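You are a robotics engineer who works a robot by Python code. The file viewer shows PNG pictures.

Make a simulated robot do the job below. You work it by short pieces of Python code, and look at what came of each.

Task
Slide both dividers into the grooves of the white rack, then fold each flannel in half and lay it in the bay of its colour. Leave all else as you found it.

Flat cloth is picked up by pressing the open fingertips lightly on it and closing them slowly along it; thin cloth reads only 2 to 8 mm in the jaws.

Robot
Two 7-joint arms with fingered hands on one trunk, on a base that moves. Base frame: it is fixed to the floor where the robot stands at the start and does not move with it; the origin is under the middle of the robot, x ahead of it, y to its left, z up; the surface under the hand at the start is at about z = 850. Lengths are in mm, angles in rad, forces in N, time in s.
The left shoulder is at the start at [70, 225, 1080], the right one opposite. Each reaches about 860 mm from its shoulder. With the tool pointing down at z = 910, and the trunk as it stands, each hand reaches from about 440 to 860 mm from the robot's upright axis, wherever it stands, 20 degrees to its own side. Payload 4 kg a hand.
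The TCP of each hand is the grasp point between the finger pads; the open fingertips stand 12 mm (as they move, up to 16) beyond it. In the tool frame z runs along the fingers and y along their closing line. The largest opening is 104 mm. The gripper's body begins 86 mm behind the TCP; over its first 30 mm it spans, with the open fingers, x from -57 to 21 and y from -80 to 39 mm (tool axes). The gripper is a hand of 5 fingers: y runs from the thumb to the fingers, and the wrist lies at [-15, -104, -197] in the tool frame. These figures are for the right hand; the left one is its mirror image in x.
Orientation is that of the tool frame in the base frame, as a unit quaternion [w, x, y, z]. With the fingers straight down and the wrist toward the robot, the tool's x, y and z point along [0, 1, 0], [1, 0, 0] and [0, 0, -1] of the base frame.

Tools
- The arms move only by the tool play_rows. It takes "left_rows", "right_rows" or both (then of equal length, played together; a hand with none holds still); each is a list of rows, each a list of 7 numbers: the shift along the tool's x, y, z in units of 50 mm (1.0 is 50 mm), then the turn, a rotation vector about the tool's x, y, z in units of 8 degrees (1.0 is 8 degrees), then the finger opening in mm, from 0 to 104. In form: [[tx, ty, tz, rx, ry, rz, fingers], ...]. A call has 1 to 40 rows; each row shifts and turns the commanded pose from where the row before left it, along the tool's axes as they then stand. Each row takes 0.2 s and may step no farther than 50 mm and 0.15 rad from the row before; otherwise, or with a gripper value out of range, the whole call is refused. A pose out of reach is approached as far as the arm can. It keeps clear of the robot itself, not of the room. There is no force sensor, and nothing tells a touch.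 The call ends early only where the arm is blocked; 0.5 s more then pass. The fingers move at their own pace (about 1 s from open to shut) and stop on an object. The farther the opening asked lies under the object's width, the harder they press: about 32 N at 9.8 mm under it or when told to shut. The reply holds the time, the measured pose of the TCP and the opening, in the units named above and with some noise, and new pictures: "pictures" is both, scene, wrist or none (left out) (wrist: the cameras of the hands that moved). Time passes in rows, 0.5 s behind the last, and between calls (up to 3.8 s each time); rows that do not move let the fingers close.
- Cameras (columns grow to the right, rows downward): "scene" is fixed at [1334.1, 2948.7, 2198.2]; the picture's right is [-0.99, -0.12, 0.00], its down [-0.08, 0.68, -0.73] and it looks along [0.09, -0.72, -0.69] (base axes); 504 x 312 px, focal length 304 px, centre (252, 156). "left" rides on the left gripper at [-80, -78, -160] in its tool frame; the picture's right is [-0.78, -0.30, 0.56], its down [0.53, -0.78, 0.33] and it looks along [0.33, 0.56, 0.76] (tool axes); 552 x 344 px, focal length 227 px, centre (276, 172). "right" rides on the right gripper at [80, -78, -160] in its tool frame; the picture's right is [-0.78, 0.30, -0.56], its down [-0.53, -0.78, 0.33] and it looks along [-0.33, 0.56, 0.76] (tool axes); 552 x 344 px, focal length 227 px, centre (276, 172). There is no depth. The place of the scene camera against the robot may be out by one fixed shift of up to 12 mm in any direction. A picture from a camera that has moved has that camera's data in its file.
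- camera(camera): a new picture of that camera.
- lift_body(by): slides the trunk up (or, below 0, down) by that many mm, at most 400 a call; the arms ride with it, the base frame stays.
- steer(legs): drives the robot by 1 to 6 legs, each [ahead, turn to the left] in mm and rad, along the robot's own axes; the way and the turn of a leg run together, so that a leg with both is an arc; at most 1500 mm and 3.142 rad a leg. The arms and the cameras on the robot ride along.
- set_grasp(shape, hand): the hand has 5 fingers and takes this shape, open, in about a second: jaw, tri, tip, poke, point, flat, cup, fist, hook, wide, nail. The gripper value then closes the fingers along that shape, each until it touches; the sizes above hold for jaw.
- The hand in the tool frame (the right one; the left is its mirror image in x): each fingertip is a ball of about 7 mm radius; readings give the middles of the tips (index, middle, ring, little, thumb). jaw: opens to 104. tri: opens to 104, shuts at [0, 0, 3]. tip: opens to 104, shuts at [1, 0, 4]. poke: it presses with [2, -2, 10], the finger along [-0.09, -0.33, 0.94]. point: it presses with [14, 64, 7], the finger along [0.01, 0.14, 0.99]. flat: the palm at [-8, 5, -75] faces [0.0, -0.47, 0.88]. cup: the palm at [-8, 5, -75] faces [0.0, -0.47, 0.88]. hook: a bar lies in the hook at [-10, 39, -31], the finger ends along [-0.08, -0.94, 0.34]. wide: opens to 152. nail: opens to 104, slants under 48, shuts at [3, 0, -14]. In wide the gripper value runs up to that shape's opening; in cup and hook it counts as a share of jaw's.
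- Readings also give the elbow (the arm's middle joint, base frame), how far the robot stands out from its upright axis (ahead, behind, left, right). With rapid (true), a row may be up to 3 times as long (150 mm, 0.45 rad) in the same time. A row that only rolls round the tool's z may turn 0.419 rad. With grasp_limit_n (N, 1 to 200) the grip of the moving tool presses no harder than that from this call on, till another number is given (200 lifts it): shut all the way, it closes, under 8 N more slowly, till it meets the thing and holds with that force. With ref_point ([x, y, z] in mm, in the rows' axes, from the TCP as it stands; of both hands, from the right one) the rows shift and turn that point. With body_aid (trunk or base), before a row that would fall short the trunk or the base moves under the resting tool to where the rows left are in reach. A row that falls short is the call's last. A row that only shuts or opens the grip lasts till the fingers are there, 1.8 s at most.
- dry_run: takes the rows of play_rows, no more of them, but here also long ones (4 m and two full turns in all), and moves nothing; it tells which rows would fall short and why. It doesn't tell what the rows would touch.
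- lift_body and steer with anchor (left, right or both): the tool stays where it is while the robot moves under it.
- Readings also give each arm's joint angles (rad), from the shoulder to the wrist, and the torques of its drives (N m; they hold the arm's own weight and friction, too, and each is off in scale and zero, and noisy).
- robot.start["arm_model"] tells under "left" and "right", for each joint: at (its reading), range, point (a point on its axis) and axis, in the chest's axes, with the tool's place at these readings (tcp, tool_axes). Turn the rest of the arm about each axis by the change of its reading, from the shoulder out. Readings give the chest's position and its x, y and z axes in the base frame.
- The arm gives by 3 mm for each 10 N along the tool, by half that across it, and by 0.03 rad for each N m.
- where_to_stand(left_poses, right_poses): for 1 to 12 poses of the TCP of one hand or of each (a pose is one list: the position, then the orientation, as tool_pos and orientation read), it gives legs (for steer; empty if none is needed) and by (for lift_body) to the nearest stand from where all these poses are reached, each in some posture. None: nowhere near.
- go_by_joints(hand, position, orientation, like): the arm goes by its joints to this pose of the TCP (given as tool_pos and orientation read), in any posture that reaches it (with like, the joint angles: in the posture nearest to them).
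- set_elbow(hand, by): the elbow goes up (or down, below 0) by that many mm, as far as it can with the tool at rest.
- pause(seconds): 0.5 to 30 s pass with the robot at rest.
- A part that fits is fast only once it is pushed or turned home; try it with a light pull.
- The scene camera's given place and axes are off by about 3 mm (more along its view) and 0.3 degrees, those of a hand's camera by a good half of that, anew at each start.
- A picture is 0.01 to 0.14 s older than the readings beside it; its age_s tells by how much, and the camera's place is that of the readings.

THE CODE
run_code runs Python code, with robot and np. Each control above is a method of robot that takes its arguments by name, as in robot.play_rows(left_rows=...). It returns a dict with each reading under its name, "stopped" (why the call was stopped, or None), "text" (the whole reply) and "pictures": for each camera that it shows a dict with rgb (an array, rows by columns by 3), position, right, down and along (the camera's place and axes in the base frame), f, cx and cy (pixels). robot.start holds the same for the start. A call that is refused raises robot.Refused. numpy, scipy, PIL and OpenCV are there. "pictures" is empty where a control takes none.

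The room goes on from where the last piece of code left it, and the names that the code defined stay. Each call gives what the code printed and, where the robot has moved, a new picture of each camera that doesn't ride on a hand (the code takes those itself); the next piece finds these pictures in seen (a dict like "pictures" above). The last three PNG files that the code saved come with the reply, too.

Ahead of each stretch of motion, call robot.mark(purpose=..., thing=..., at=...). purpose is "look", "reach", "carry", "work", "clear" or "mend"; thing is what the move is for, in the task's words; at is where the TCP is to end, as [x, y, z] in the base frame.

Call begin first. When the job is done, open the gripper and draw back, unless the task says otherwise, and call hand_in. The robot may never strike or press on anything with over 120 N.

Request:
begin()

```text
The code runs in /workdir/runs/start0.
clock: 0.0
left_tool_pos: [475.6, 383.7, 1082.4]
left_orientation: [-0.001, 0.707, 0.707, 0.0]
left_grip_width: 103.3
left_shape: jaw
left_fingertips: [[-6.9, 58.5, 3.3], [11.2, 58.9, 4.0], [28.3, 59.3, 0.0], [43.2, 56.8, -19.4], [-0.1, -59.0, 1.7]]
left_joint angles: [1.136, 1.061, -0.253, 1.918, 1.22, -1.976, 0.464]
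left_joint torques: [10.9, 4.55, 5.09, 0.41, -0.48, 0.66, -0.05]
left_elbow: [228.6, 513.9, 1026.9]
right_tool_pos: [606.1, -83.1, 1006.8]
right_orientation: [0.0, 0.707, 0.707, 0.001]
right_grip_width: 103.4
right_shape: jaw
right_fingertips: [[6.5, 57.8, 2.7], [-11.0, 59.0, 4.6], [-27.9, 59.0, 0.0], [-43.3, 56.8, -18.9], [0.3, -58.7, 1.7]]
right_joint angles: [1.447, 0.405, -1.007, 1.642, 0.876, -1.77, 0.958]
right_joint torques: [15.02, 1.99, 6.35, 0.87, -0.27, 0.26, 0.31]
right_elbow: [381.7, -339.2, 1053.0]
trunk travel left (down, up): [-575.0, 365.0]
robot x, y, heading: [0.3, 3.8, 0.001]
stands out: [681.0, 270.0, 589.0, 416.0]
chest position: [0.1, 0.1, 1080.0]
chest axes: [[1.0, 0.0, -0.0002], [0.0, 1.0, -0.0001], [0.0002, 0.0001, 1.0]]
at 0 s; pictures: scene
```

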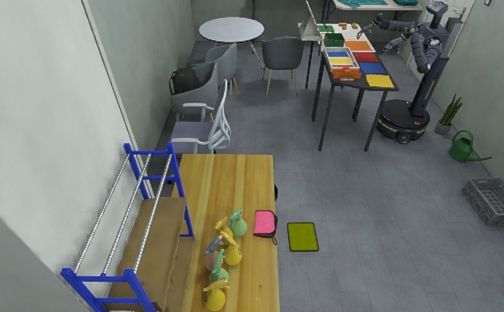

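```python
from PIL import Image
import json
print(robot.start.keys())
print(robot.start['text'])
print(json.dumps(robot.start['arm_model'],default=str))
P={}
for c in ['scene','left','right']:
    r=robot.camera(camera=c)
    p=r['pictures'][c]; P[c]=p
    print(c,{k:v for k,v in p.items() if k!='rgb'})
im=Image.fromarray(P['scene']['rgb']).crop((280,0,480,160)).resize((1200,960),Image.LANCZOS); im.save('s.png')
for c in ['left','right']:
    Image.fromarray(P[c]['rgb']).resize((1104,688),Image.LANCZOS).save(c+'.png')
```

```text
dict_keys(['stopped', 'text', 'clock', 'left_tool_pos', 'left_orientation', 'left_grip_width', 'left_shape', 'left_fingertips', 'left_joint angles', 'left_joint torques', 'left_elbow', 'right_tool_pos', 'right_orientation', 'right_grip_width', 'right_shape', 'right_fingertips', 'right_joint angles', 'right_joint torques', 'right_elbow', 'trunk travel left (down, up)', 'robot x, y, heading', 'stands out', 'chest position', 'chest axes', 'pictures', 'arm_model'])
clock: 0.0
left_tool_pos: [475.6, 383.7, 1082.4]
left_orientation: [-0.001, 0.707, 0.707, 0.0]
left_grip_width: 103.3
left_shape: jaw
left_fingertips: [[-6.9, 58.5, 3.3], [11.2, 58.9, 4.0], [28.3, 59.3, 0.0], [43.2, 56.8, -19.4], [-0.1, -59.0, 1.7]]
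left_joint angles: [1.136, 1.061, -0.253, 1.918, 1.22, -1.976, 0.464]
left_joint torques: [10.9, 4.55, 5.09, 0.41, -0.48, 0.66, -0.05]
left_elbow: [228.6, 513.9, 1026.9]
right_tool_pos: [606.1, -83.1, 1006.8]
right_orientation: [0.0, 0.707, 0.707, 0.001]
right_grip_width: 103.4
right_shape: jaw
right_fingertips: [[6.5, 57.8, 2.7], [-11.0, 59.0, 4.6], [-27.9, 59.0, 0.0], [-43.3, 56.8, -18.9], [0.3, -58.7, 1.7]]
right_joint angles: [1.447, 0.405, -1.007, 1.642, 0.876, -1.77, 0.958]
right_joint torques: [15.02, 1.99, 6.35, 0.87, -0.27, 0.26, 0.31]
right_elbow: [381.7, -339.2, 1053.0]
trunk travel left (down, up): [-575.0, 365.0]
robot x, y, heading: [0.3, 3.8, 0.001]
stands out: [681.0, 270.0, 589.0, 416.0]
chest position: [0.1, 0.1, 1080.0]
chest axes: [[1.0, 0.0, -0.0002], [0.0, 1.0, -0.0001], [0.0002, 0.0001, 1.0]]
{"left": {"at": [1.13534, 1.06151, -0.25255, 1.91794, 1.22068, -1.97571, 0.46513], "range": [[-1.15192, 2.96706], [-0.40143, 2.56563], [-2.56563, 2.56563], [0.03491, 2.51327], [-2.86234, 2.86234], [-2.00713, 2.00713], [-3.00197, 3.00197]], "point": [[69.8, 154.9, 0.1], [69.8, 224.9, 0.1], [113.6, 311.3, -20.2], [227.8, 510.6, -52.0], [281.9, 485.3, 29.8], [370.3, 398.5, 200.3], [403.4, 398.5, 156.4]], "axis": [[0.0, -1.0, -0.0001], [0.4216, -0.0001, 0.9068], [-0.4421, -0.8731, 0.2054], [0.6612, -0.472, -0.5831], [-0.4195, 0.4118, -0.809], [-0.3575, -0.8941, -0.2697], [-0.6017, -0.0004, 0.7987]], "slides": [false, false, false, false, false, false, false], "tcp": [474.7, 383.6, 3.1], "tool_axes": [[-0.0008, 1.0, -0.0001], [1.0, 0.0008, -0.0002], [-0.0002, -0.0001, -1.0]]}, "right": {"at": [1.44635, 0.40544, -1.00671, 1.64166, 0.8765, -1.76941, 0.95906], "range": [[-1.15192, 2.96706], [-0.40143, 2.56563], [-2.56563, 2.56563], [0.03491, 2.51327], [-2.86234, 2.86234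], [-2.00713, 2.00713], [-3.00197, 3.00197]], "point": [[69.8, -155.1, 0.1], [69.8, -225.1, 0.0], [160.1, -264.2, -11.2], [378.6, -339.8, -27.8], [430.3, -267.0, 19.9], [500.2, -97.8, 124.5], [533.3, -97.8, 80.5]], "axis": [[0.0, -1.0, -0.0001], [-0.124, 0.0001, -0.9923], [0.9118, -0.3945, -0.114], [-0.1046, -0.4914, 0.8646], [0.3316, 0.8024, 0.4962], [0.6537, -0.5746, 0.4925], [0.6015, -0.0005, -0.7989]], "slides": [false, false, false, false, false, false, false], "tcp": [604.5, -82.9, -72.8], "tool_axes": [[0.0006, 1.0, -0.0001], [1.0, -0.0006, -0.0005], [-0.0005, -0.0001, -1.0]]}}
scene {'position': array([1334.1, 2948.7, 2198.2]), 'right': array([-0.9931, -0.1175,  0.    ]), 'down': array([-0.0806,  0.6816, -0.7273]), 'along': array([ 0.0854, -0.7222, -0.6864]), 'f': 304.3, 'cx': 252.0, 'cy': 156.0, 'age_s': 0.052}
left {'position': array([ 397.6,  304.4, 1243.9]), 'right': array([-0.2949, -0.7771, -0.556 ]), 'down': array([-0.7782,  0.5329, -0.3322]), 'along': array([ 0.5545,  0.3347, -0.7619]), 'f': 227.1, 'cx': 276.0, 'cy': 172.0, 'age_s': 0.046}
right {'position': array([ 528.1,   -3.4, 1167.5]), 'right': array([ 0.2961, -0.7755,  0.5578]), 'down': array([-0.7765, -0.5354, -0.3321]), 'along': array([ 0.5562, -0.3347, -0.7607]), 'f': 227.1, 'cx': 276.0, 'cy': 172.0, 'age_s': 0.036}
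at 0 s; pictures: s.png, left.png, right.png
```

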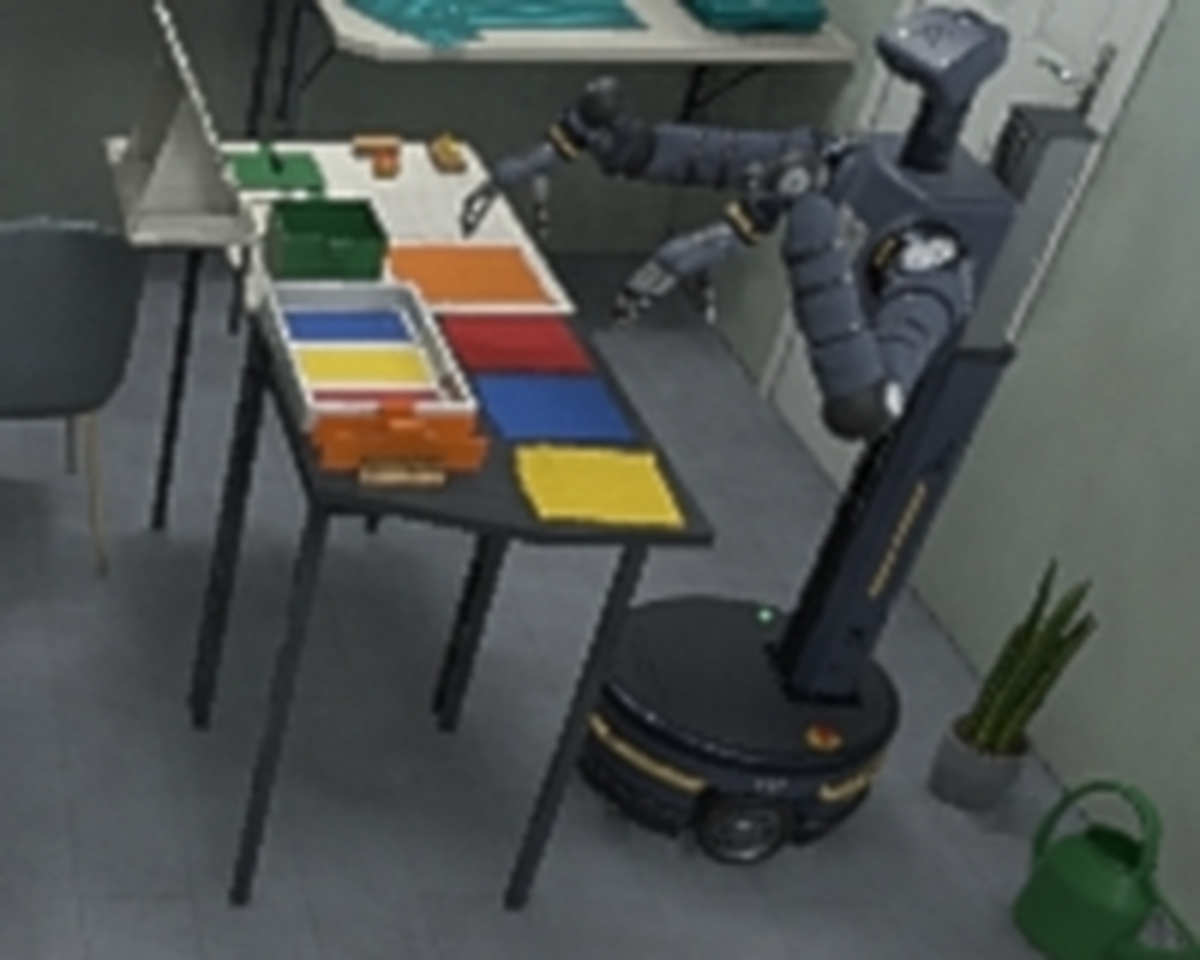

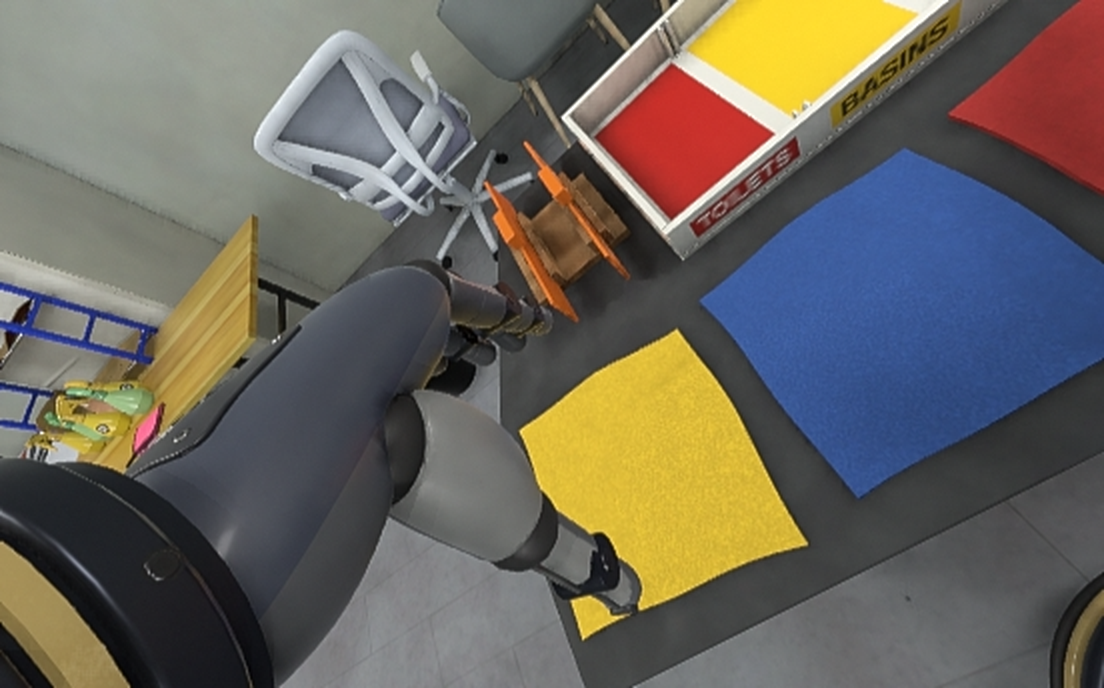

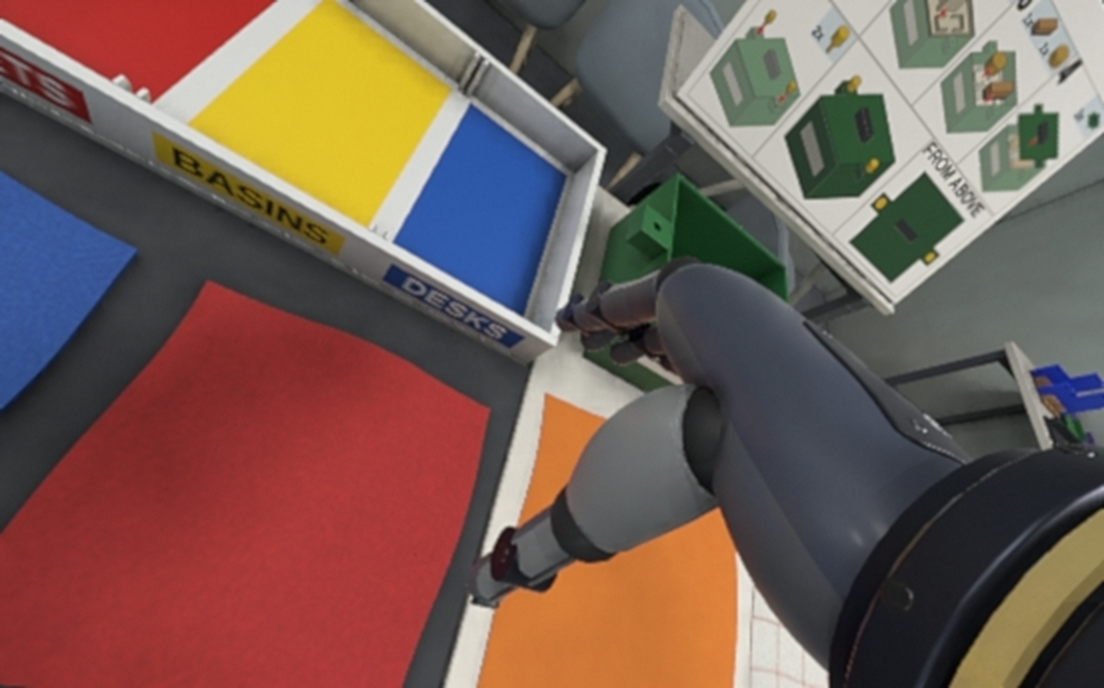

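```python
import cv2
from scipy.spatial.transform import Rotation as Rot
from PIL import ImageDraw
def ray(p,u,v):
    d=p['along']+p['right']*(u-p['cx'])/p['f']+p['down']*(v-p['cy'])/p['f']
    return d/np.linalg.norm(d)
def onz(p,u,v,z):
    d=ray(p,u,v); return p['position']+d*(z-p['position'][2])/d[2]
def onplane(p,u,v,p0,n):
    d=ray(p,u,v); n=np.array(n,float); return p['position']+d*((np.array(p0)-p['position'])@n)/(d@n)
def proj(p,X):
    X=np.array(X,float)-p['position']
    zz=X@p['along']
    return np.stack([p['cx']+p['f']*(X@p['right'])/zz,p['cy']+p['f']*(X@p['down'])/zz],-1)
def tri(obs):
    A=np.zeros((3,3));b=np.zeros(3)
    for p,u,v in obs:
        d=ray(p,u,v);M=np.eye(3)-np.outer(d,d);A+=M;b+=M@p['position']
    X=np.linalg.solve(A,b)
    return X,[np.round(proj(p,X)-[u,v],1) for p,u,v in obs]
def ortho(p,z,xr,yr,s=1.0,grid=50):
    # picture: up = +x, left = +y
    xs=np.arange(xr[1],xr[0],-1/s); ys=np.arange(yr[1],yr[0],-1/s)
    Y,X=np.meshgrid(ys,xs)
    W=np.stack([X,Y,np.full_like(X,z)],-1)
    uv=proj(p,W).astype(np.float32)
    bad=((W-p['position'])@p['along'])<=1
    uv[bad]=-100
    img=cv2.remap(p['rgb'],uv[...,0]-0.5,uv[...,1]-0.5,cv2.INTER_CUBIC)
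    im=Image.fromarray(img); d=ImageDraw.Draw(im,'RGBA')
    if grid:
        for x in range(int(np.ceil(xr[0]/grid))*grid,int(xr[1])+1,grid):
            r=(xr[1]-x)*s; d.line([(0,r),(im.width,r)],fill=(255,255,255,70)); d.text((2,r),str(x),fill=(0,255,255,255))
        for y in range(int(np.ceil(yr[0]/grid))*grid,int(yr[1])+1,grid):
            c=(yr[1]-y)*s; d.line([(c,0),(c,im.height)],fill=(255,255,255,70)); d.text((c+2,2),str(y),fill=(0,255,255,255))
    return im
def crop(p,box,k=6,grid=10,name=None):
    x0,y0,x1,y1=box
    im=Image.fromarray(p['rgb']).crop(box).resize(((x1-x0)*k,(y1-y0)*k),Image.BICUBIC)
    d=ImageDraw.Draw(im,'RGBA')
    if grid:
        for x in range(int(np.ceil(x0/grid))*grid,x1,grid):
            d.line([((x-x0)*k,0),((x-x0)*k,8)],fill=(0,255,255,255)); d.text(((x-x0)*k+2,8),str(x),fill=(0,255,255,255))
            for y in range(int(np.ceil(y0/grid))*grid,y1,grid):
                d.ellipse([(x-x0)*k-1,(y-y0)*k-1,(x-x0)*k+1,(y-y0)*k+1],fill=(0,255,255,200))
        for y in range(int(np.ceil(y0/grid))*grid,y1,grid):
            d.line([(0,(y-y0)*k),(8,(y-y0)*k)],fill=(0,255,255,255)); d.text((10,(y-y0)*k-5),str(y),fill=(0,255,255,255))
    if name: im.save(name)
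    return im
P0=dict(P)
ortho(P['left'],850,(300,1000),(-250,850),1.2).save('a.png')
ortho(P['right'],850,(300,1000),(-450,650),1.2).save('b.png')
crop(P['left'],(225,10,425,170),6,name='c.png')
```

```text
at 0 s; pictures: a.png, b.png, c.png
```

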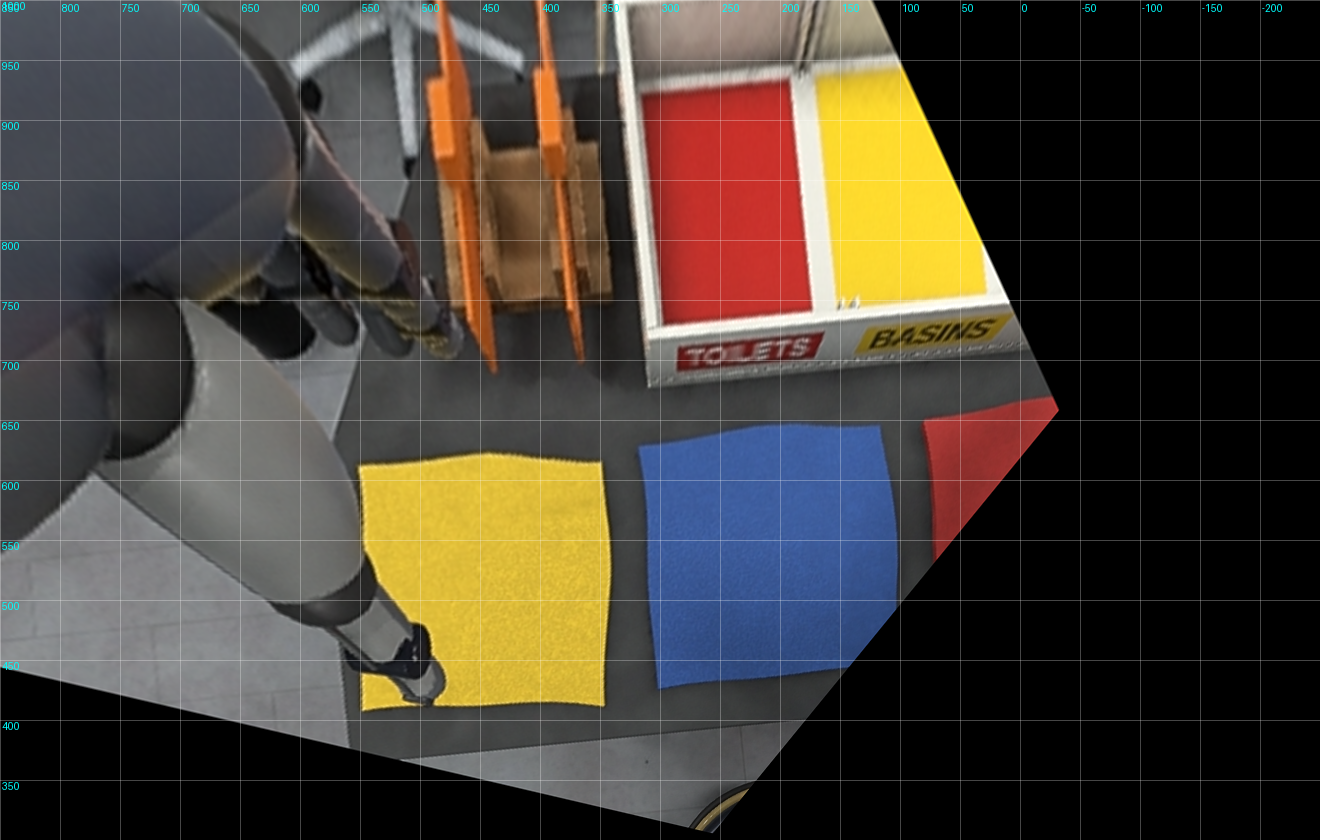

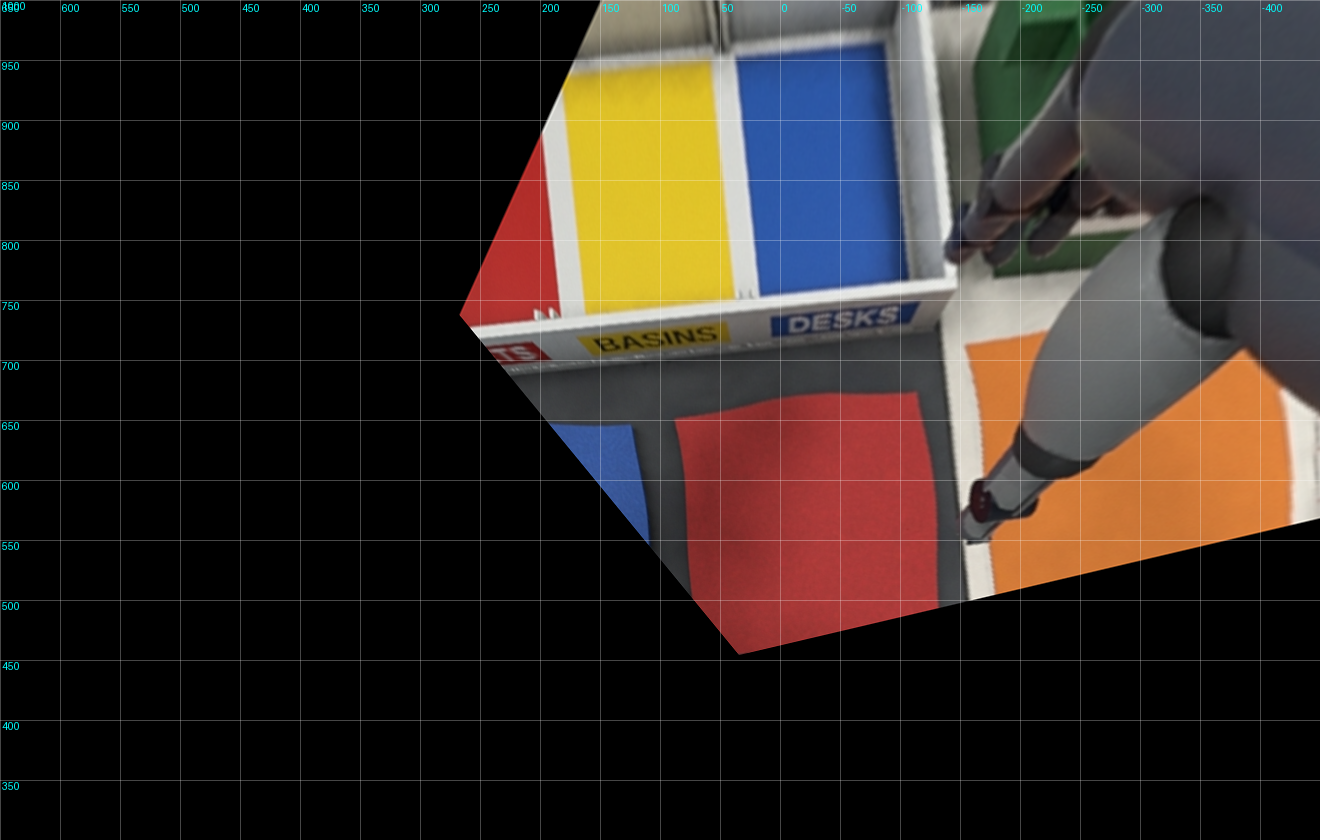

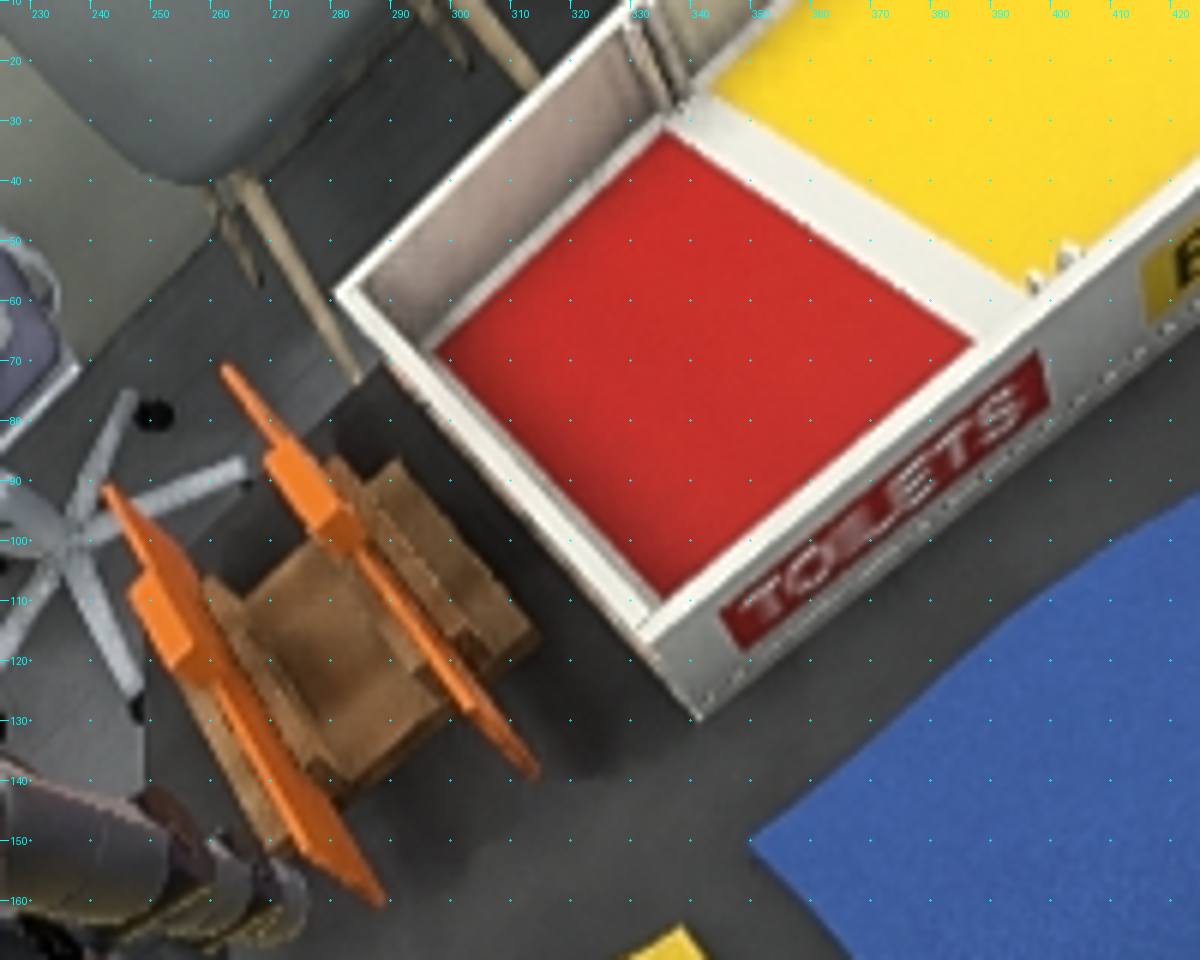

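```python
def avgpic(c,n=6):
    ps=[robot.camera(camera=c)['pictures'][c] for _ in range(n)]
    q=dict(ps[0]); q['rgb']=np.clip(np.mean([p['rgb'].astype(float) for p in ps],0)+.5,0,255).astype(np.uint8)
    for k in ['position','right','down','along']:
        q[k]=np.mean([p[k] for p in ps],0)
    return q
L0=avgpic('left');R0=avgpic('right');S0=avgpic('scene')
for q in (L0,R0): print({k:v for k,v in q.items() if k!='rgb'})
crop(L0,(320,0,552,130),5,name='a.png')
crop(R0,(0,0,310,190),4,name='b.png')
crop(S0,(315,35,405,100),14,name='c.png')
```

```text
{'position': array([ 397.6,  304.4, 1243.9]), 'right': array([-0.2949, -0.7771, -0.556 ]), 'down': array([-0.7782,  0.5329, -0.3322]), 'along': array([ 0.5545,  0.3347, -0.7619]), 'f': 227.1, 'cx': 276.0, 'cy': 172.0, 'age_s': 0.046}
{'position': array([ 528.1,   -3.4, 1167.5]), 'right': array([ 0.2961, -0.7755,  0.5578]), 'down': array([-0.7765, -0.5354, -0.3321]), 'along': array([ 0.5562, -0.3347, -0.7607]), 'f': 227.1, 'cx': 276.0, 'cy': 172.0, 'age_s': 0.036}
at 0 s; pictures: a.png, b.png, c.png
```

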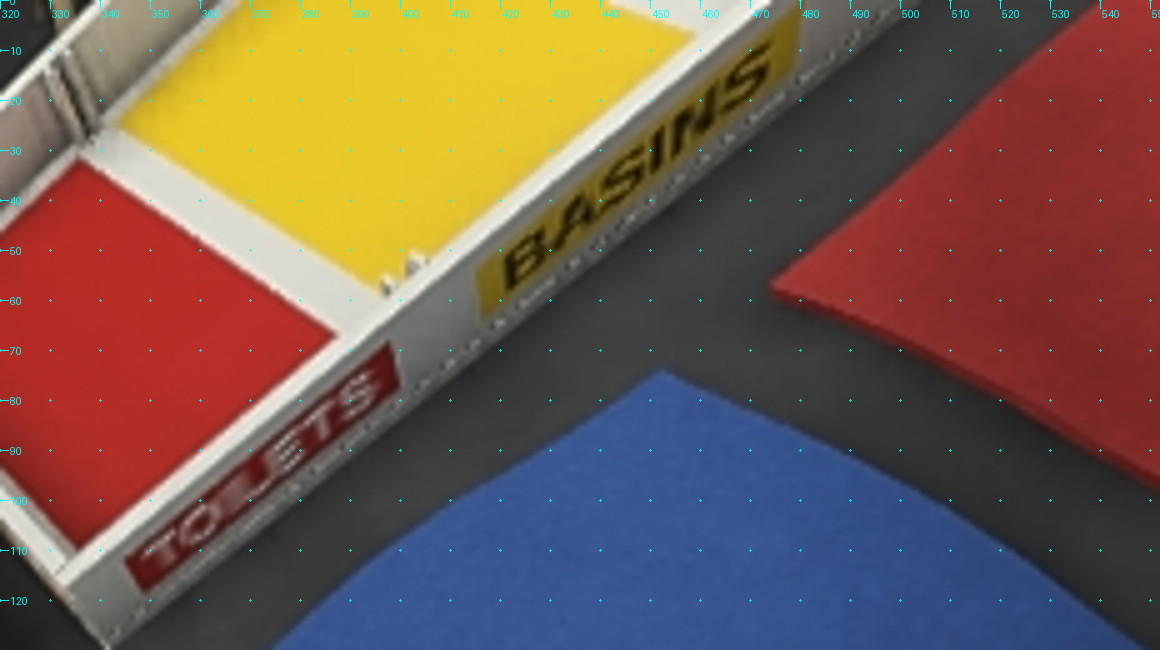

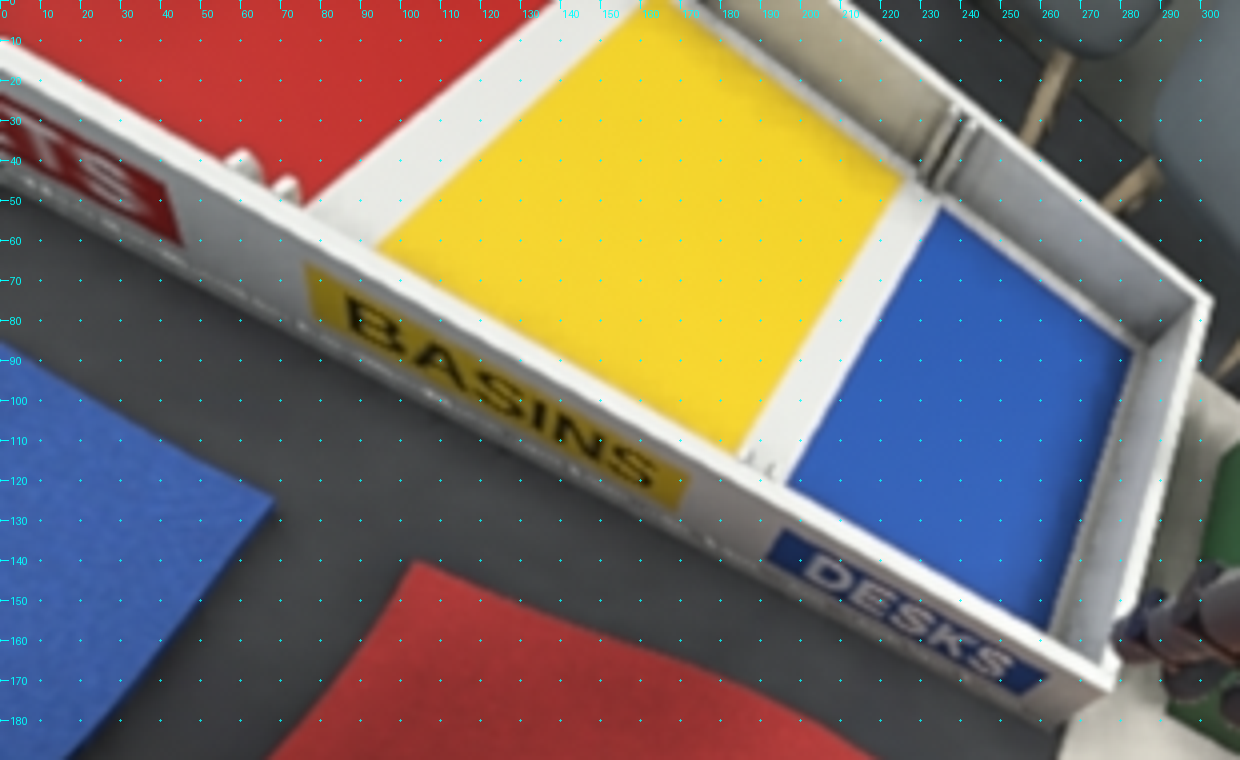

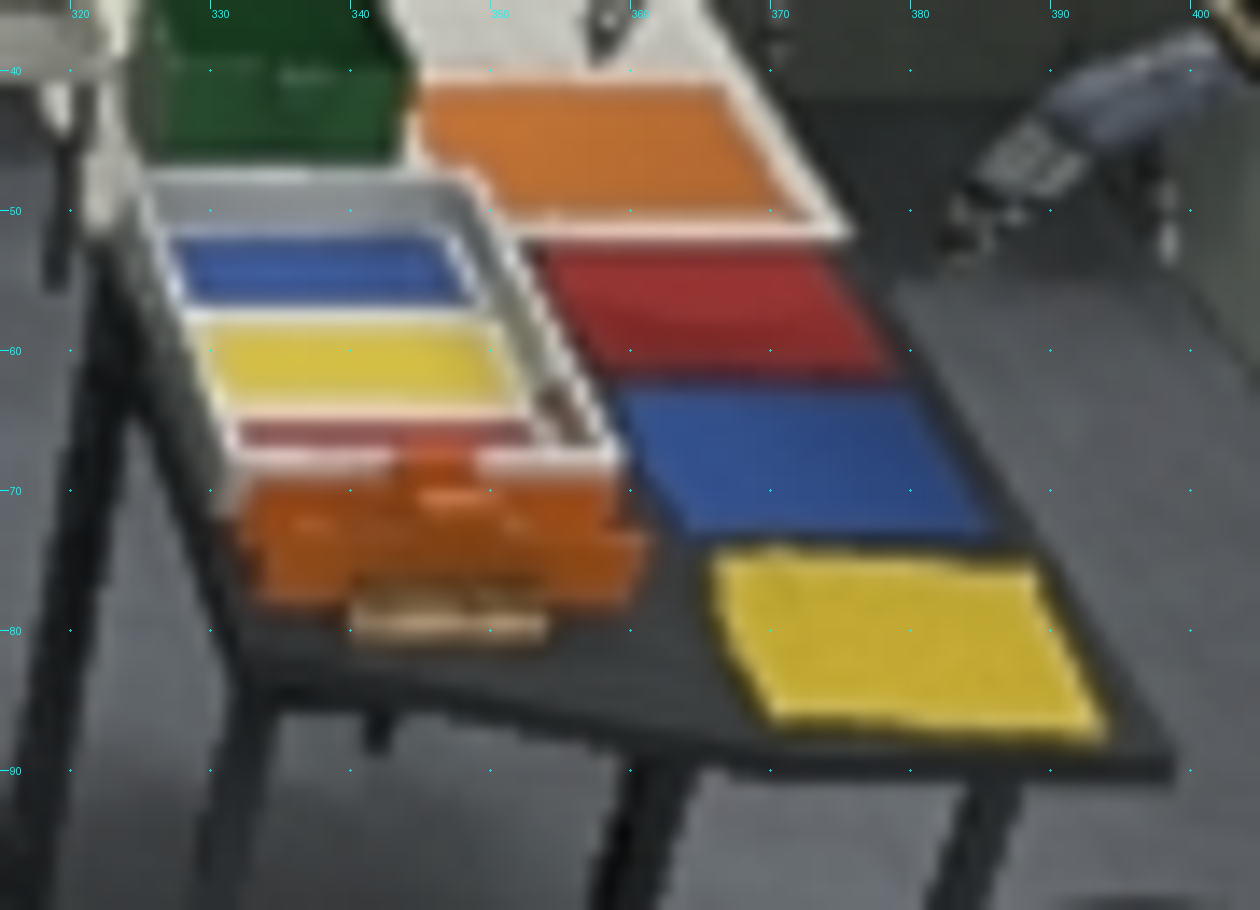

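```python
np.set_printoptions(precision=1,suppress=True)
print('blue corner',tri([(L0,452.3,73.7),(R0,68.8,124.5)]))
print('red corner',tri([(L0,474,56.8),(R0,103,139.8)]))
print('yellow label TL',tri([(L0,414.8,53.5),(R0,75.8,65)]))
print('yellow label BL',tri([(L0,416.3,64.3),(R0,79,80)]))
print('red label TR',tri([(L0,398,68),(R0,41.5,46)]))
print('red label BR',tri([(L0,400.2,77.3),(R0,46.3,62)]))
print('rib1',tri([(L0,397.3,54.8),(R0,60.5,37.3)]))
print('rib2',tri([(L0,403,50),(R0,72,43.8)]))
for z in (885,890,895,900):
    print(z,'front left top',onz(L0,332.7,117,z),'front right top',onz(R0,278.3,172.5,z))
print('front left bottom',onz(L0,341.5,130,850),'front right bottom',onz(R0,263,183,850))
for z in (900,905,910,915,920):
    print(z,'back left top',onz(L0,280.5,58.7,z),'back right top',onz(R0,303.5,74.5,z))
crop(L0,(380,35,420,75),24,grid=5,name='a.png')
crop(L0,(315,0,355,40),24,grid=5,name='b.png')
crop(R0,(40,25,100,65),20,grid=5,name='c.png')
```

```text
blue corner (array([642.4, 121. , 858.2]), [array([-0.7, -0.4]), array([-0.4,  1. ])])
red corner (array([645.9,  85.9, 859.6]), [array([-0.8, -0.5]), array([-0.4,  1.1])])
yellow label TL (array([692.7, 146.5, 893.7]), [array([-0.2, -0.2]), array([-0.2,  0.5])])
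yellow label BL (array([693.1, 146.2, 867.4]), [array([-0.4, -0.3]), array([-0.3,  0.7])])
red label TR (array([689.6, 178.1, 892.7]), [array([-0.4, -0.3]), array([-0.3,  0.8])])
red label BR (array([689.3, 178. , 868.7]), [array([-0.5, -0.4]), array([-0.4,  0.9])])
rib1 (array([703.7, 168.6, 905.1]), [array([-0.4, -0.4]), array([-0.3,  0.8])])
rib2 (array([704.7, 158.1, 905.3]), [array([-0.4, -0.4]), array([-0.4,  0.9])])
885 front left top [690.5 309.5 885. ] front right top [ 736.5 -131.9  885. ]
890 front left top [686.4 309.4 890. ] front right top [ 732.8 -129.6  890. ]
895 front left top [682.3 309.3 895. ] front right top [ 729.1 -127.3  895. ]
900 front left top [678.2 309.3 900. ] front right top [ 725.4 -125.1  900. ]
front left bottom [678.3 309.9 850. ] front right bottom [ 725.  -127.6  850. ]
900 back left top [928.2 334.7 900. ] back right top [ 977.7 -100.   900. ]
905 back left top [920.5 334.2 905. ] back right top [969.3 -98.2 905. ]
910 back left top [912.8 333.8 910. ] back right top [960.9 -96.4 910. ]
915 back left top [905.1 333.3 915. ] back right top [952.5 -94.5 915. ]
920 back left top [897.4 332.9 920. ] back right top [944.1 -92.7 920. ]
at 0 s; pictures: a.png, b.png, c.png
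```

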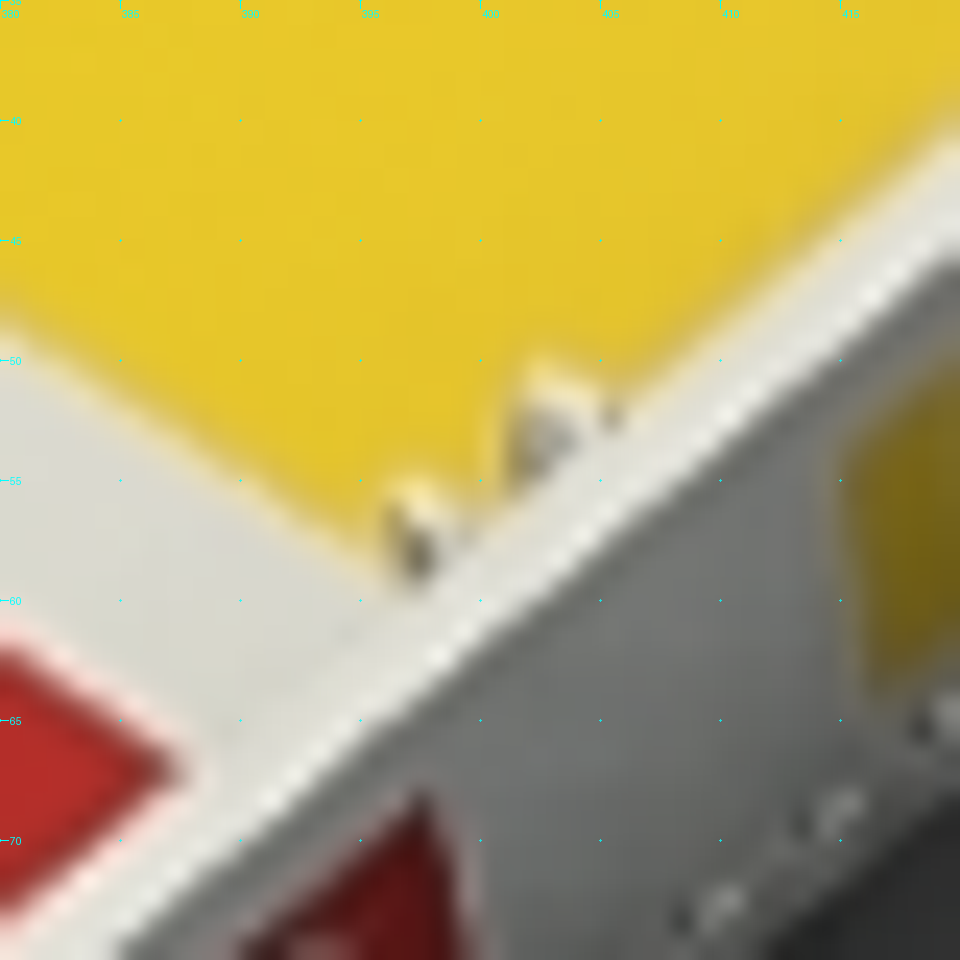

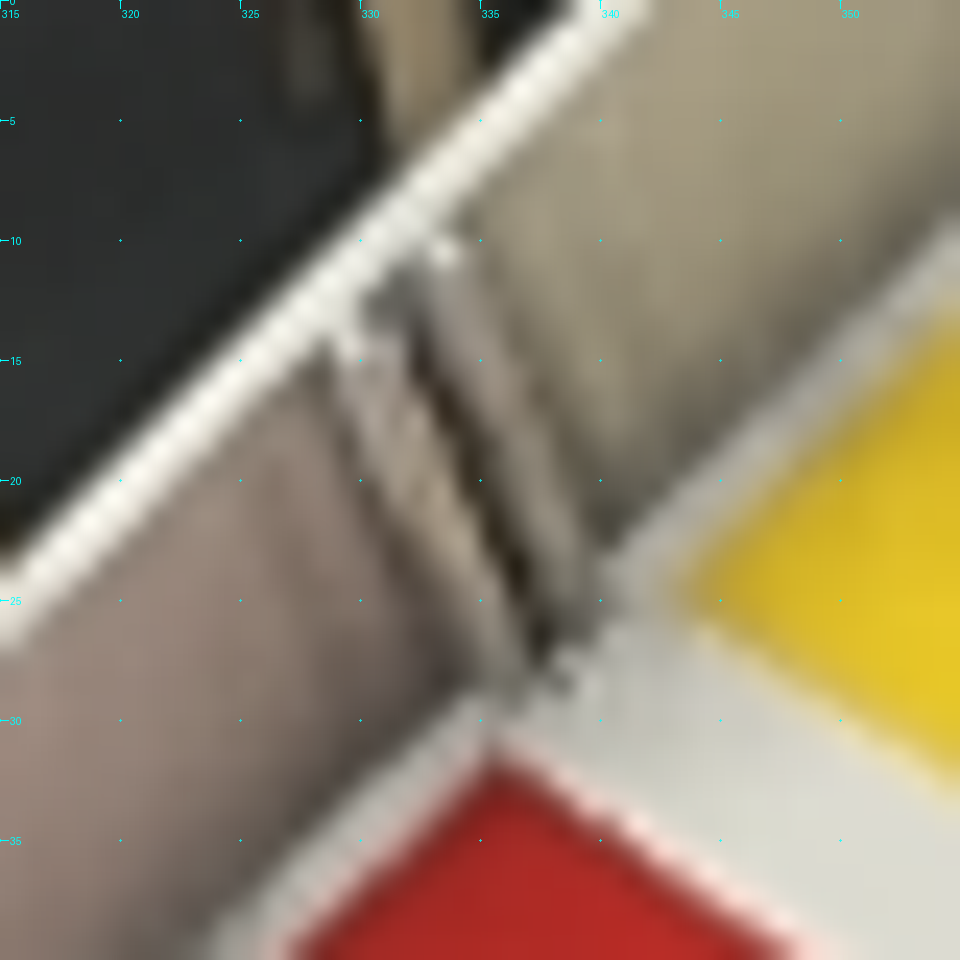

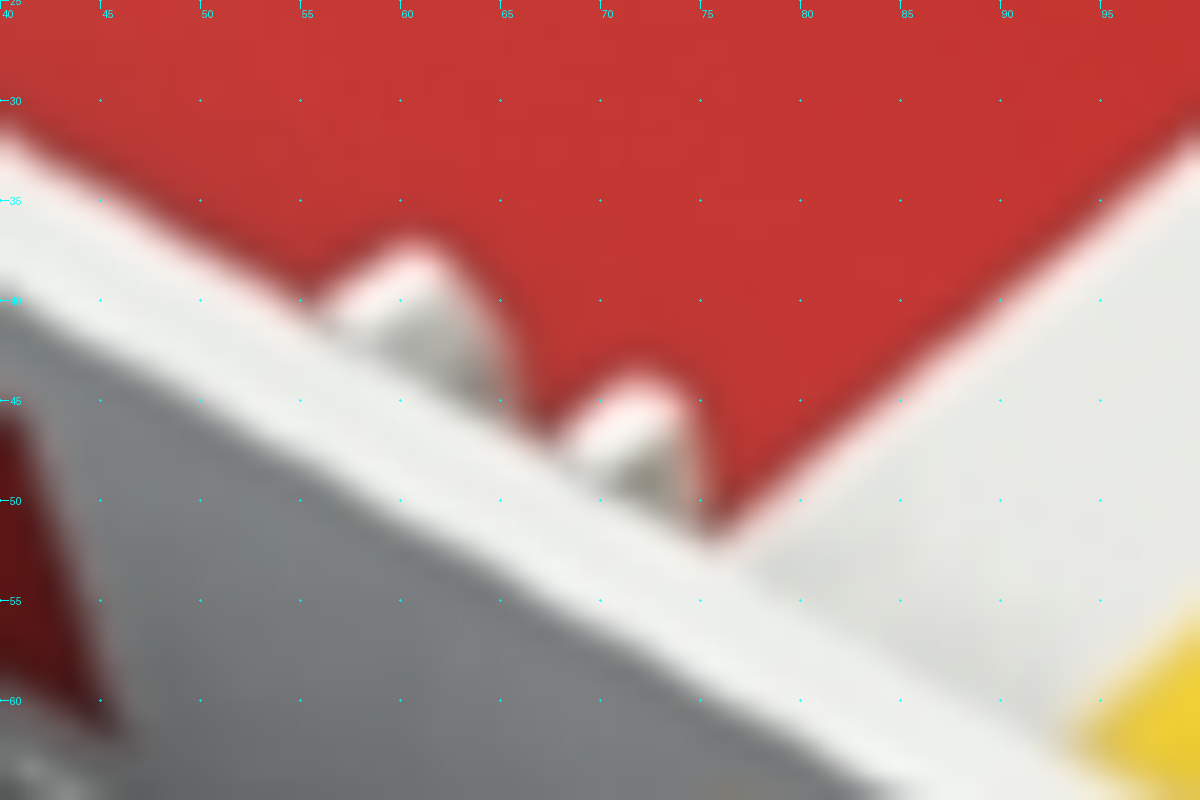

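```python
crop(S0,(300,80,440,160),9,name='a.png')
for nm,(u,v) in dict(FL=(365.8,151),BL=(320,150.3),FR=(354.5,121.3),BR=(313.5,120.5)).items():
    print(nm,onz(S0,u,v,0))
print('table corners',onz(S0,398.8,88.8,850),onz(S0,331.5,82.8,850),onz(S0,376,52,850))
for zt in (905,910,915,920):
    print(zt,'D1',onz(L0,262.3,71,zt),onz(L0,303,128.5,zt),'D2',onz(L0,242.3,91,zt),onz(L0,275,152,zt))
for zb in (855,860,865):
    print(zb,'D1',onz(L0,314.5,139,zb),'D2',onz(L0,288.5,161,zb))
crop(L0,(235,62,320,167),10,grid=5,name='b.png')
ortho(L0,904,(650,950),(0,480),2.5,grid=20).save('c.png')
```

```text
FL [406.3 415.2   0. ]
BL [893.  461.5   0. ]
FR [ 460.1 -109.3    0. ]
BR [947.1 -67.7   0. ]
table corners [370.3 565.6 850. ] [926.4 531.8 850. ] [ 435.8 -139.9  850. ]
905 D1 [933.7 388.8 905. ] [694.  366.6 905. ] D2 [926.8 461.5 905. ] [687.4 439.5 905. ]
910 D1 [925.7 387.5 910. ] [689.6 365.7 910. ] D2 [919.  459.1 910. ] [683.1 437.6 910. ]
915 D1 [917.8 386.3 915. ] [685.2 364.7 915. ] D2 [911.2 456.8 915. ] [678.8 435.6 915. ]
920 D1 [909.9 385.1 920. ] [680.9 363.8 920. ] D2 [903.3 454.5 920. ] [674.5 433.6 920. ]
855 D1 [694.9 364.8 855. ] D2 [686.1 437.7 855. ]
860 D1 [691.1 364.  860. ] D2 [682.4 436.  860. ]
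865 D1 [687.2 363.3 865. ] D2 [678.7 434.3 865. ]
at 0 s; pictures: a.png, b.png, c.png
```

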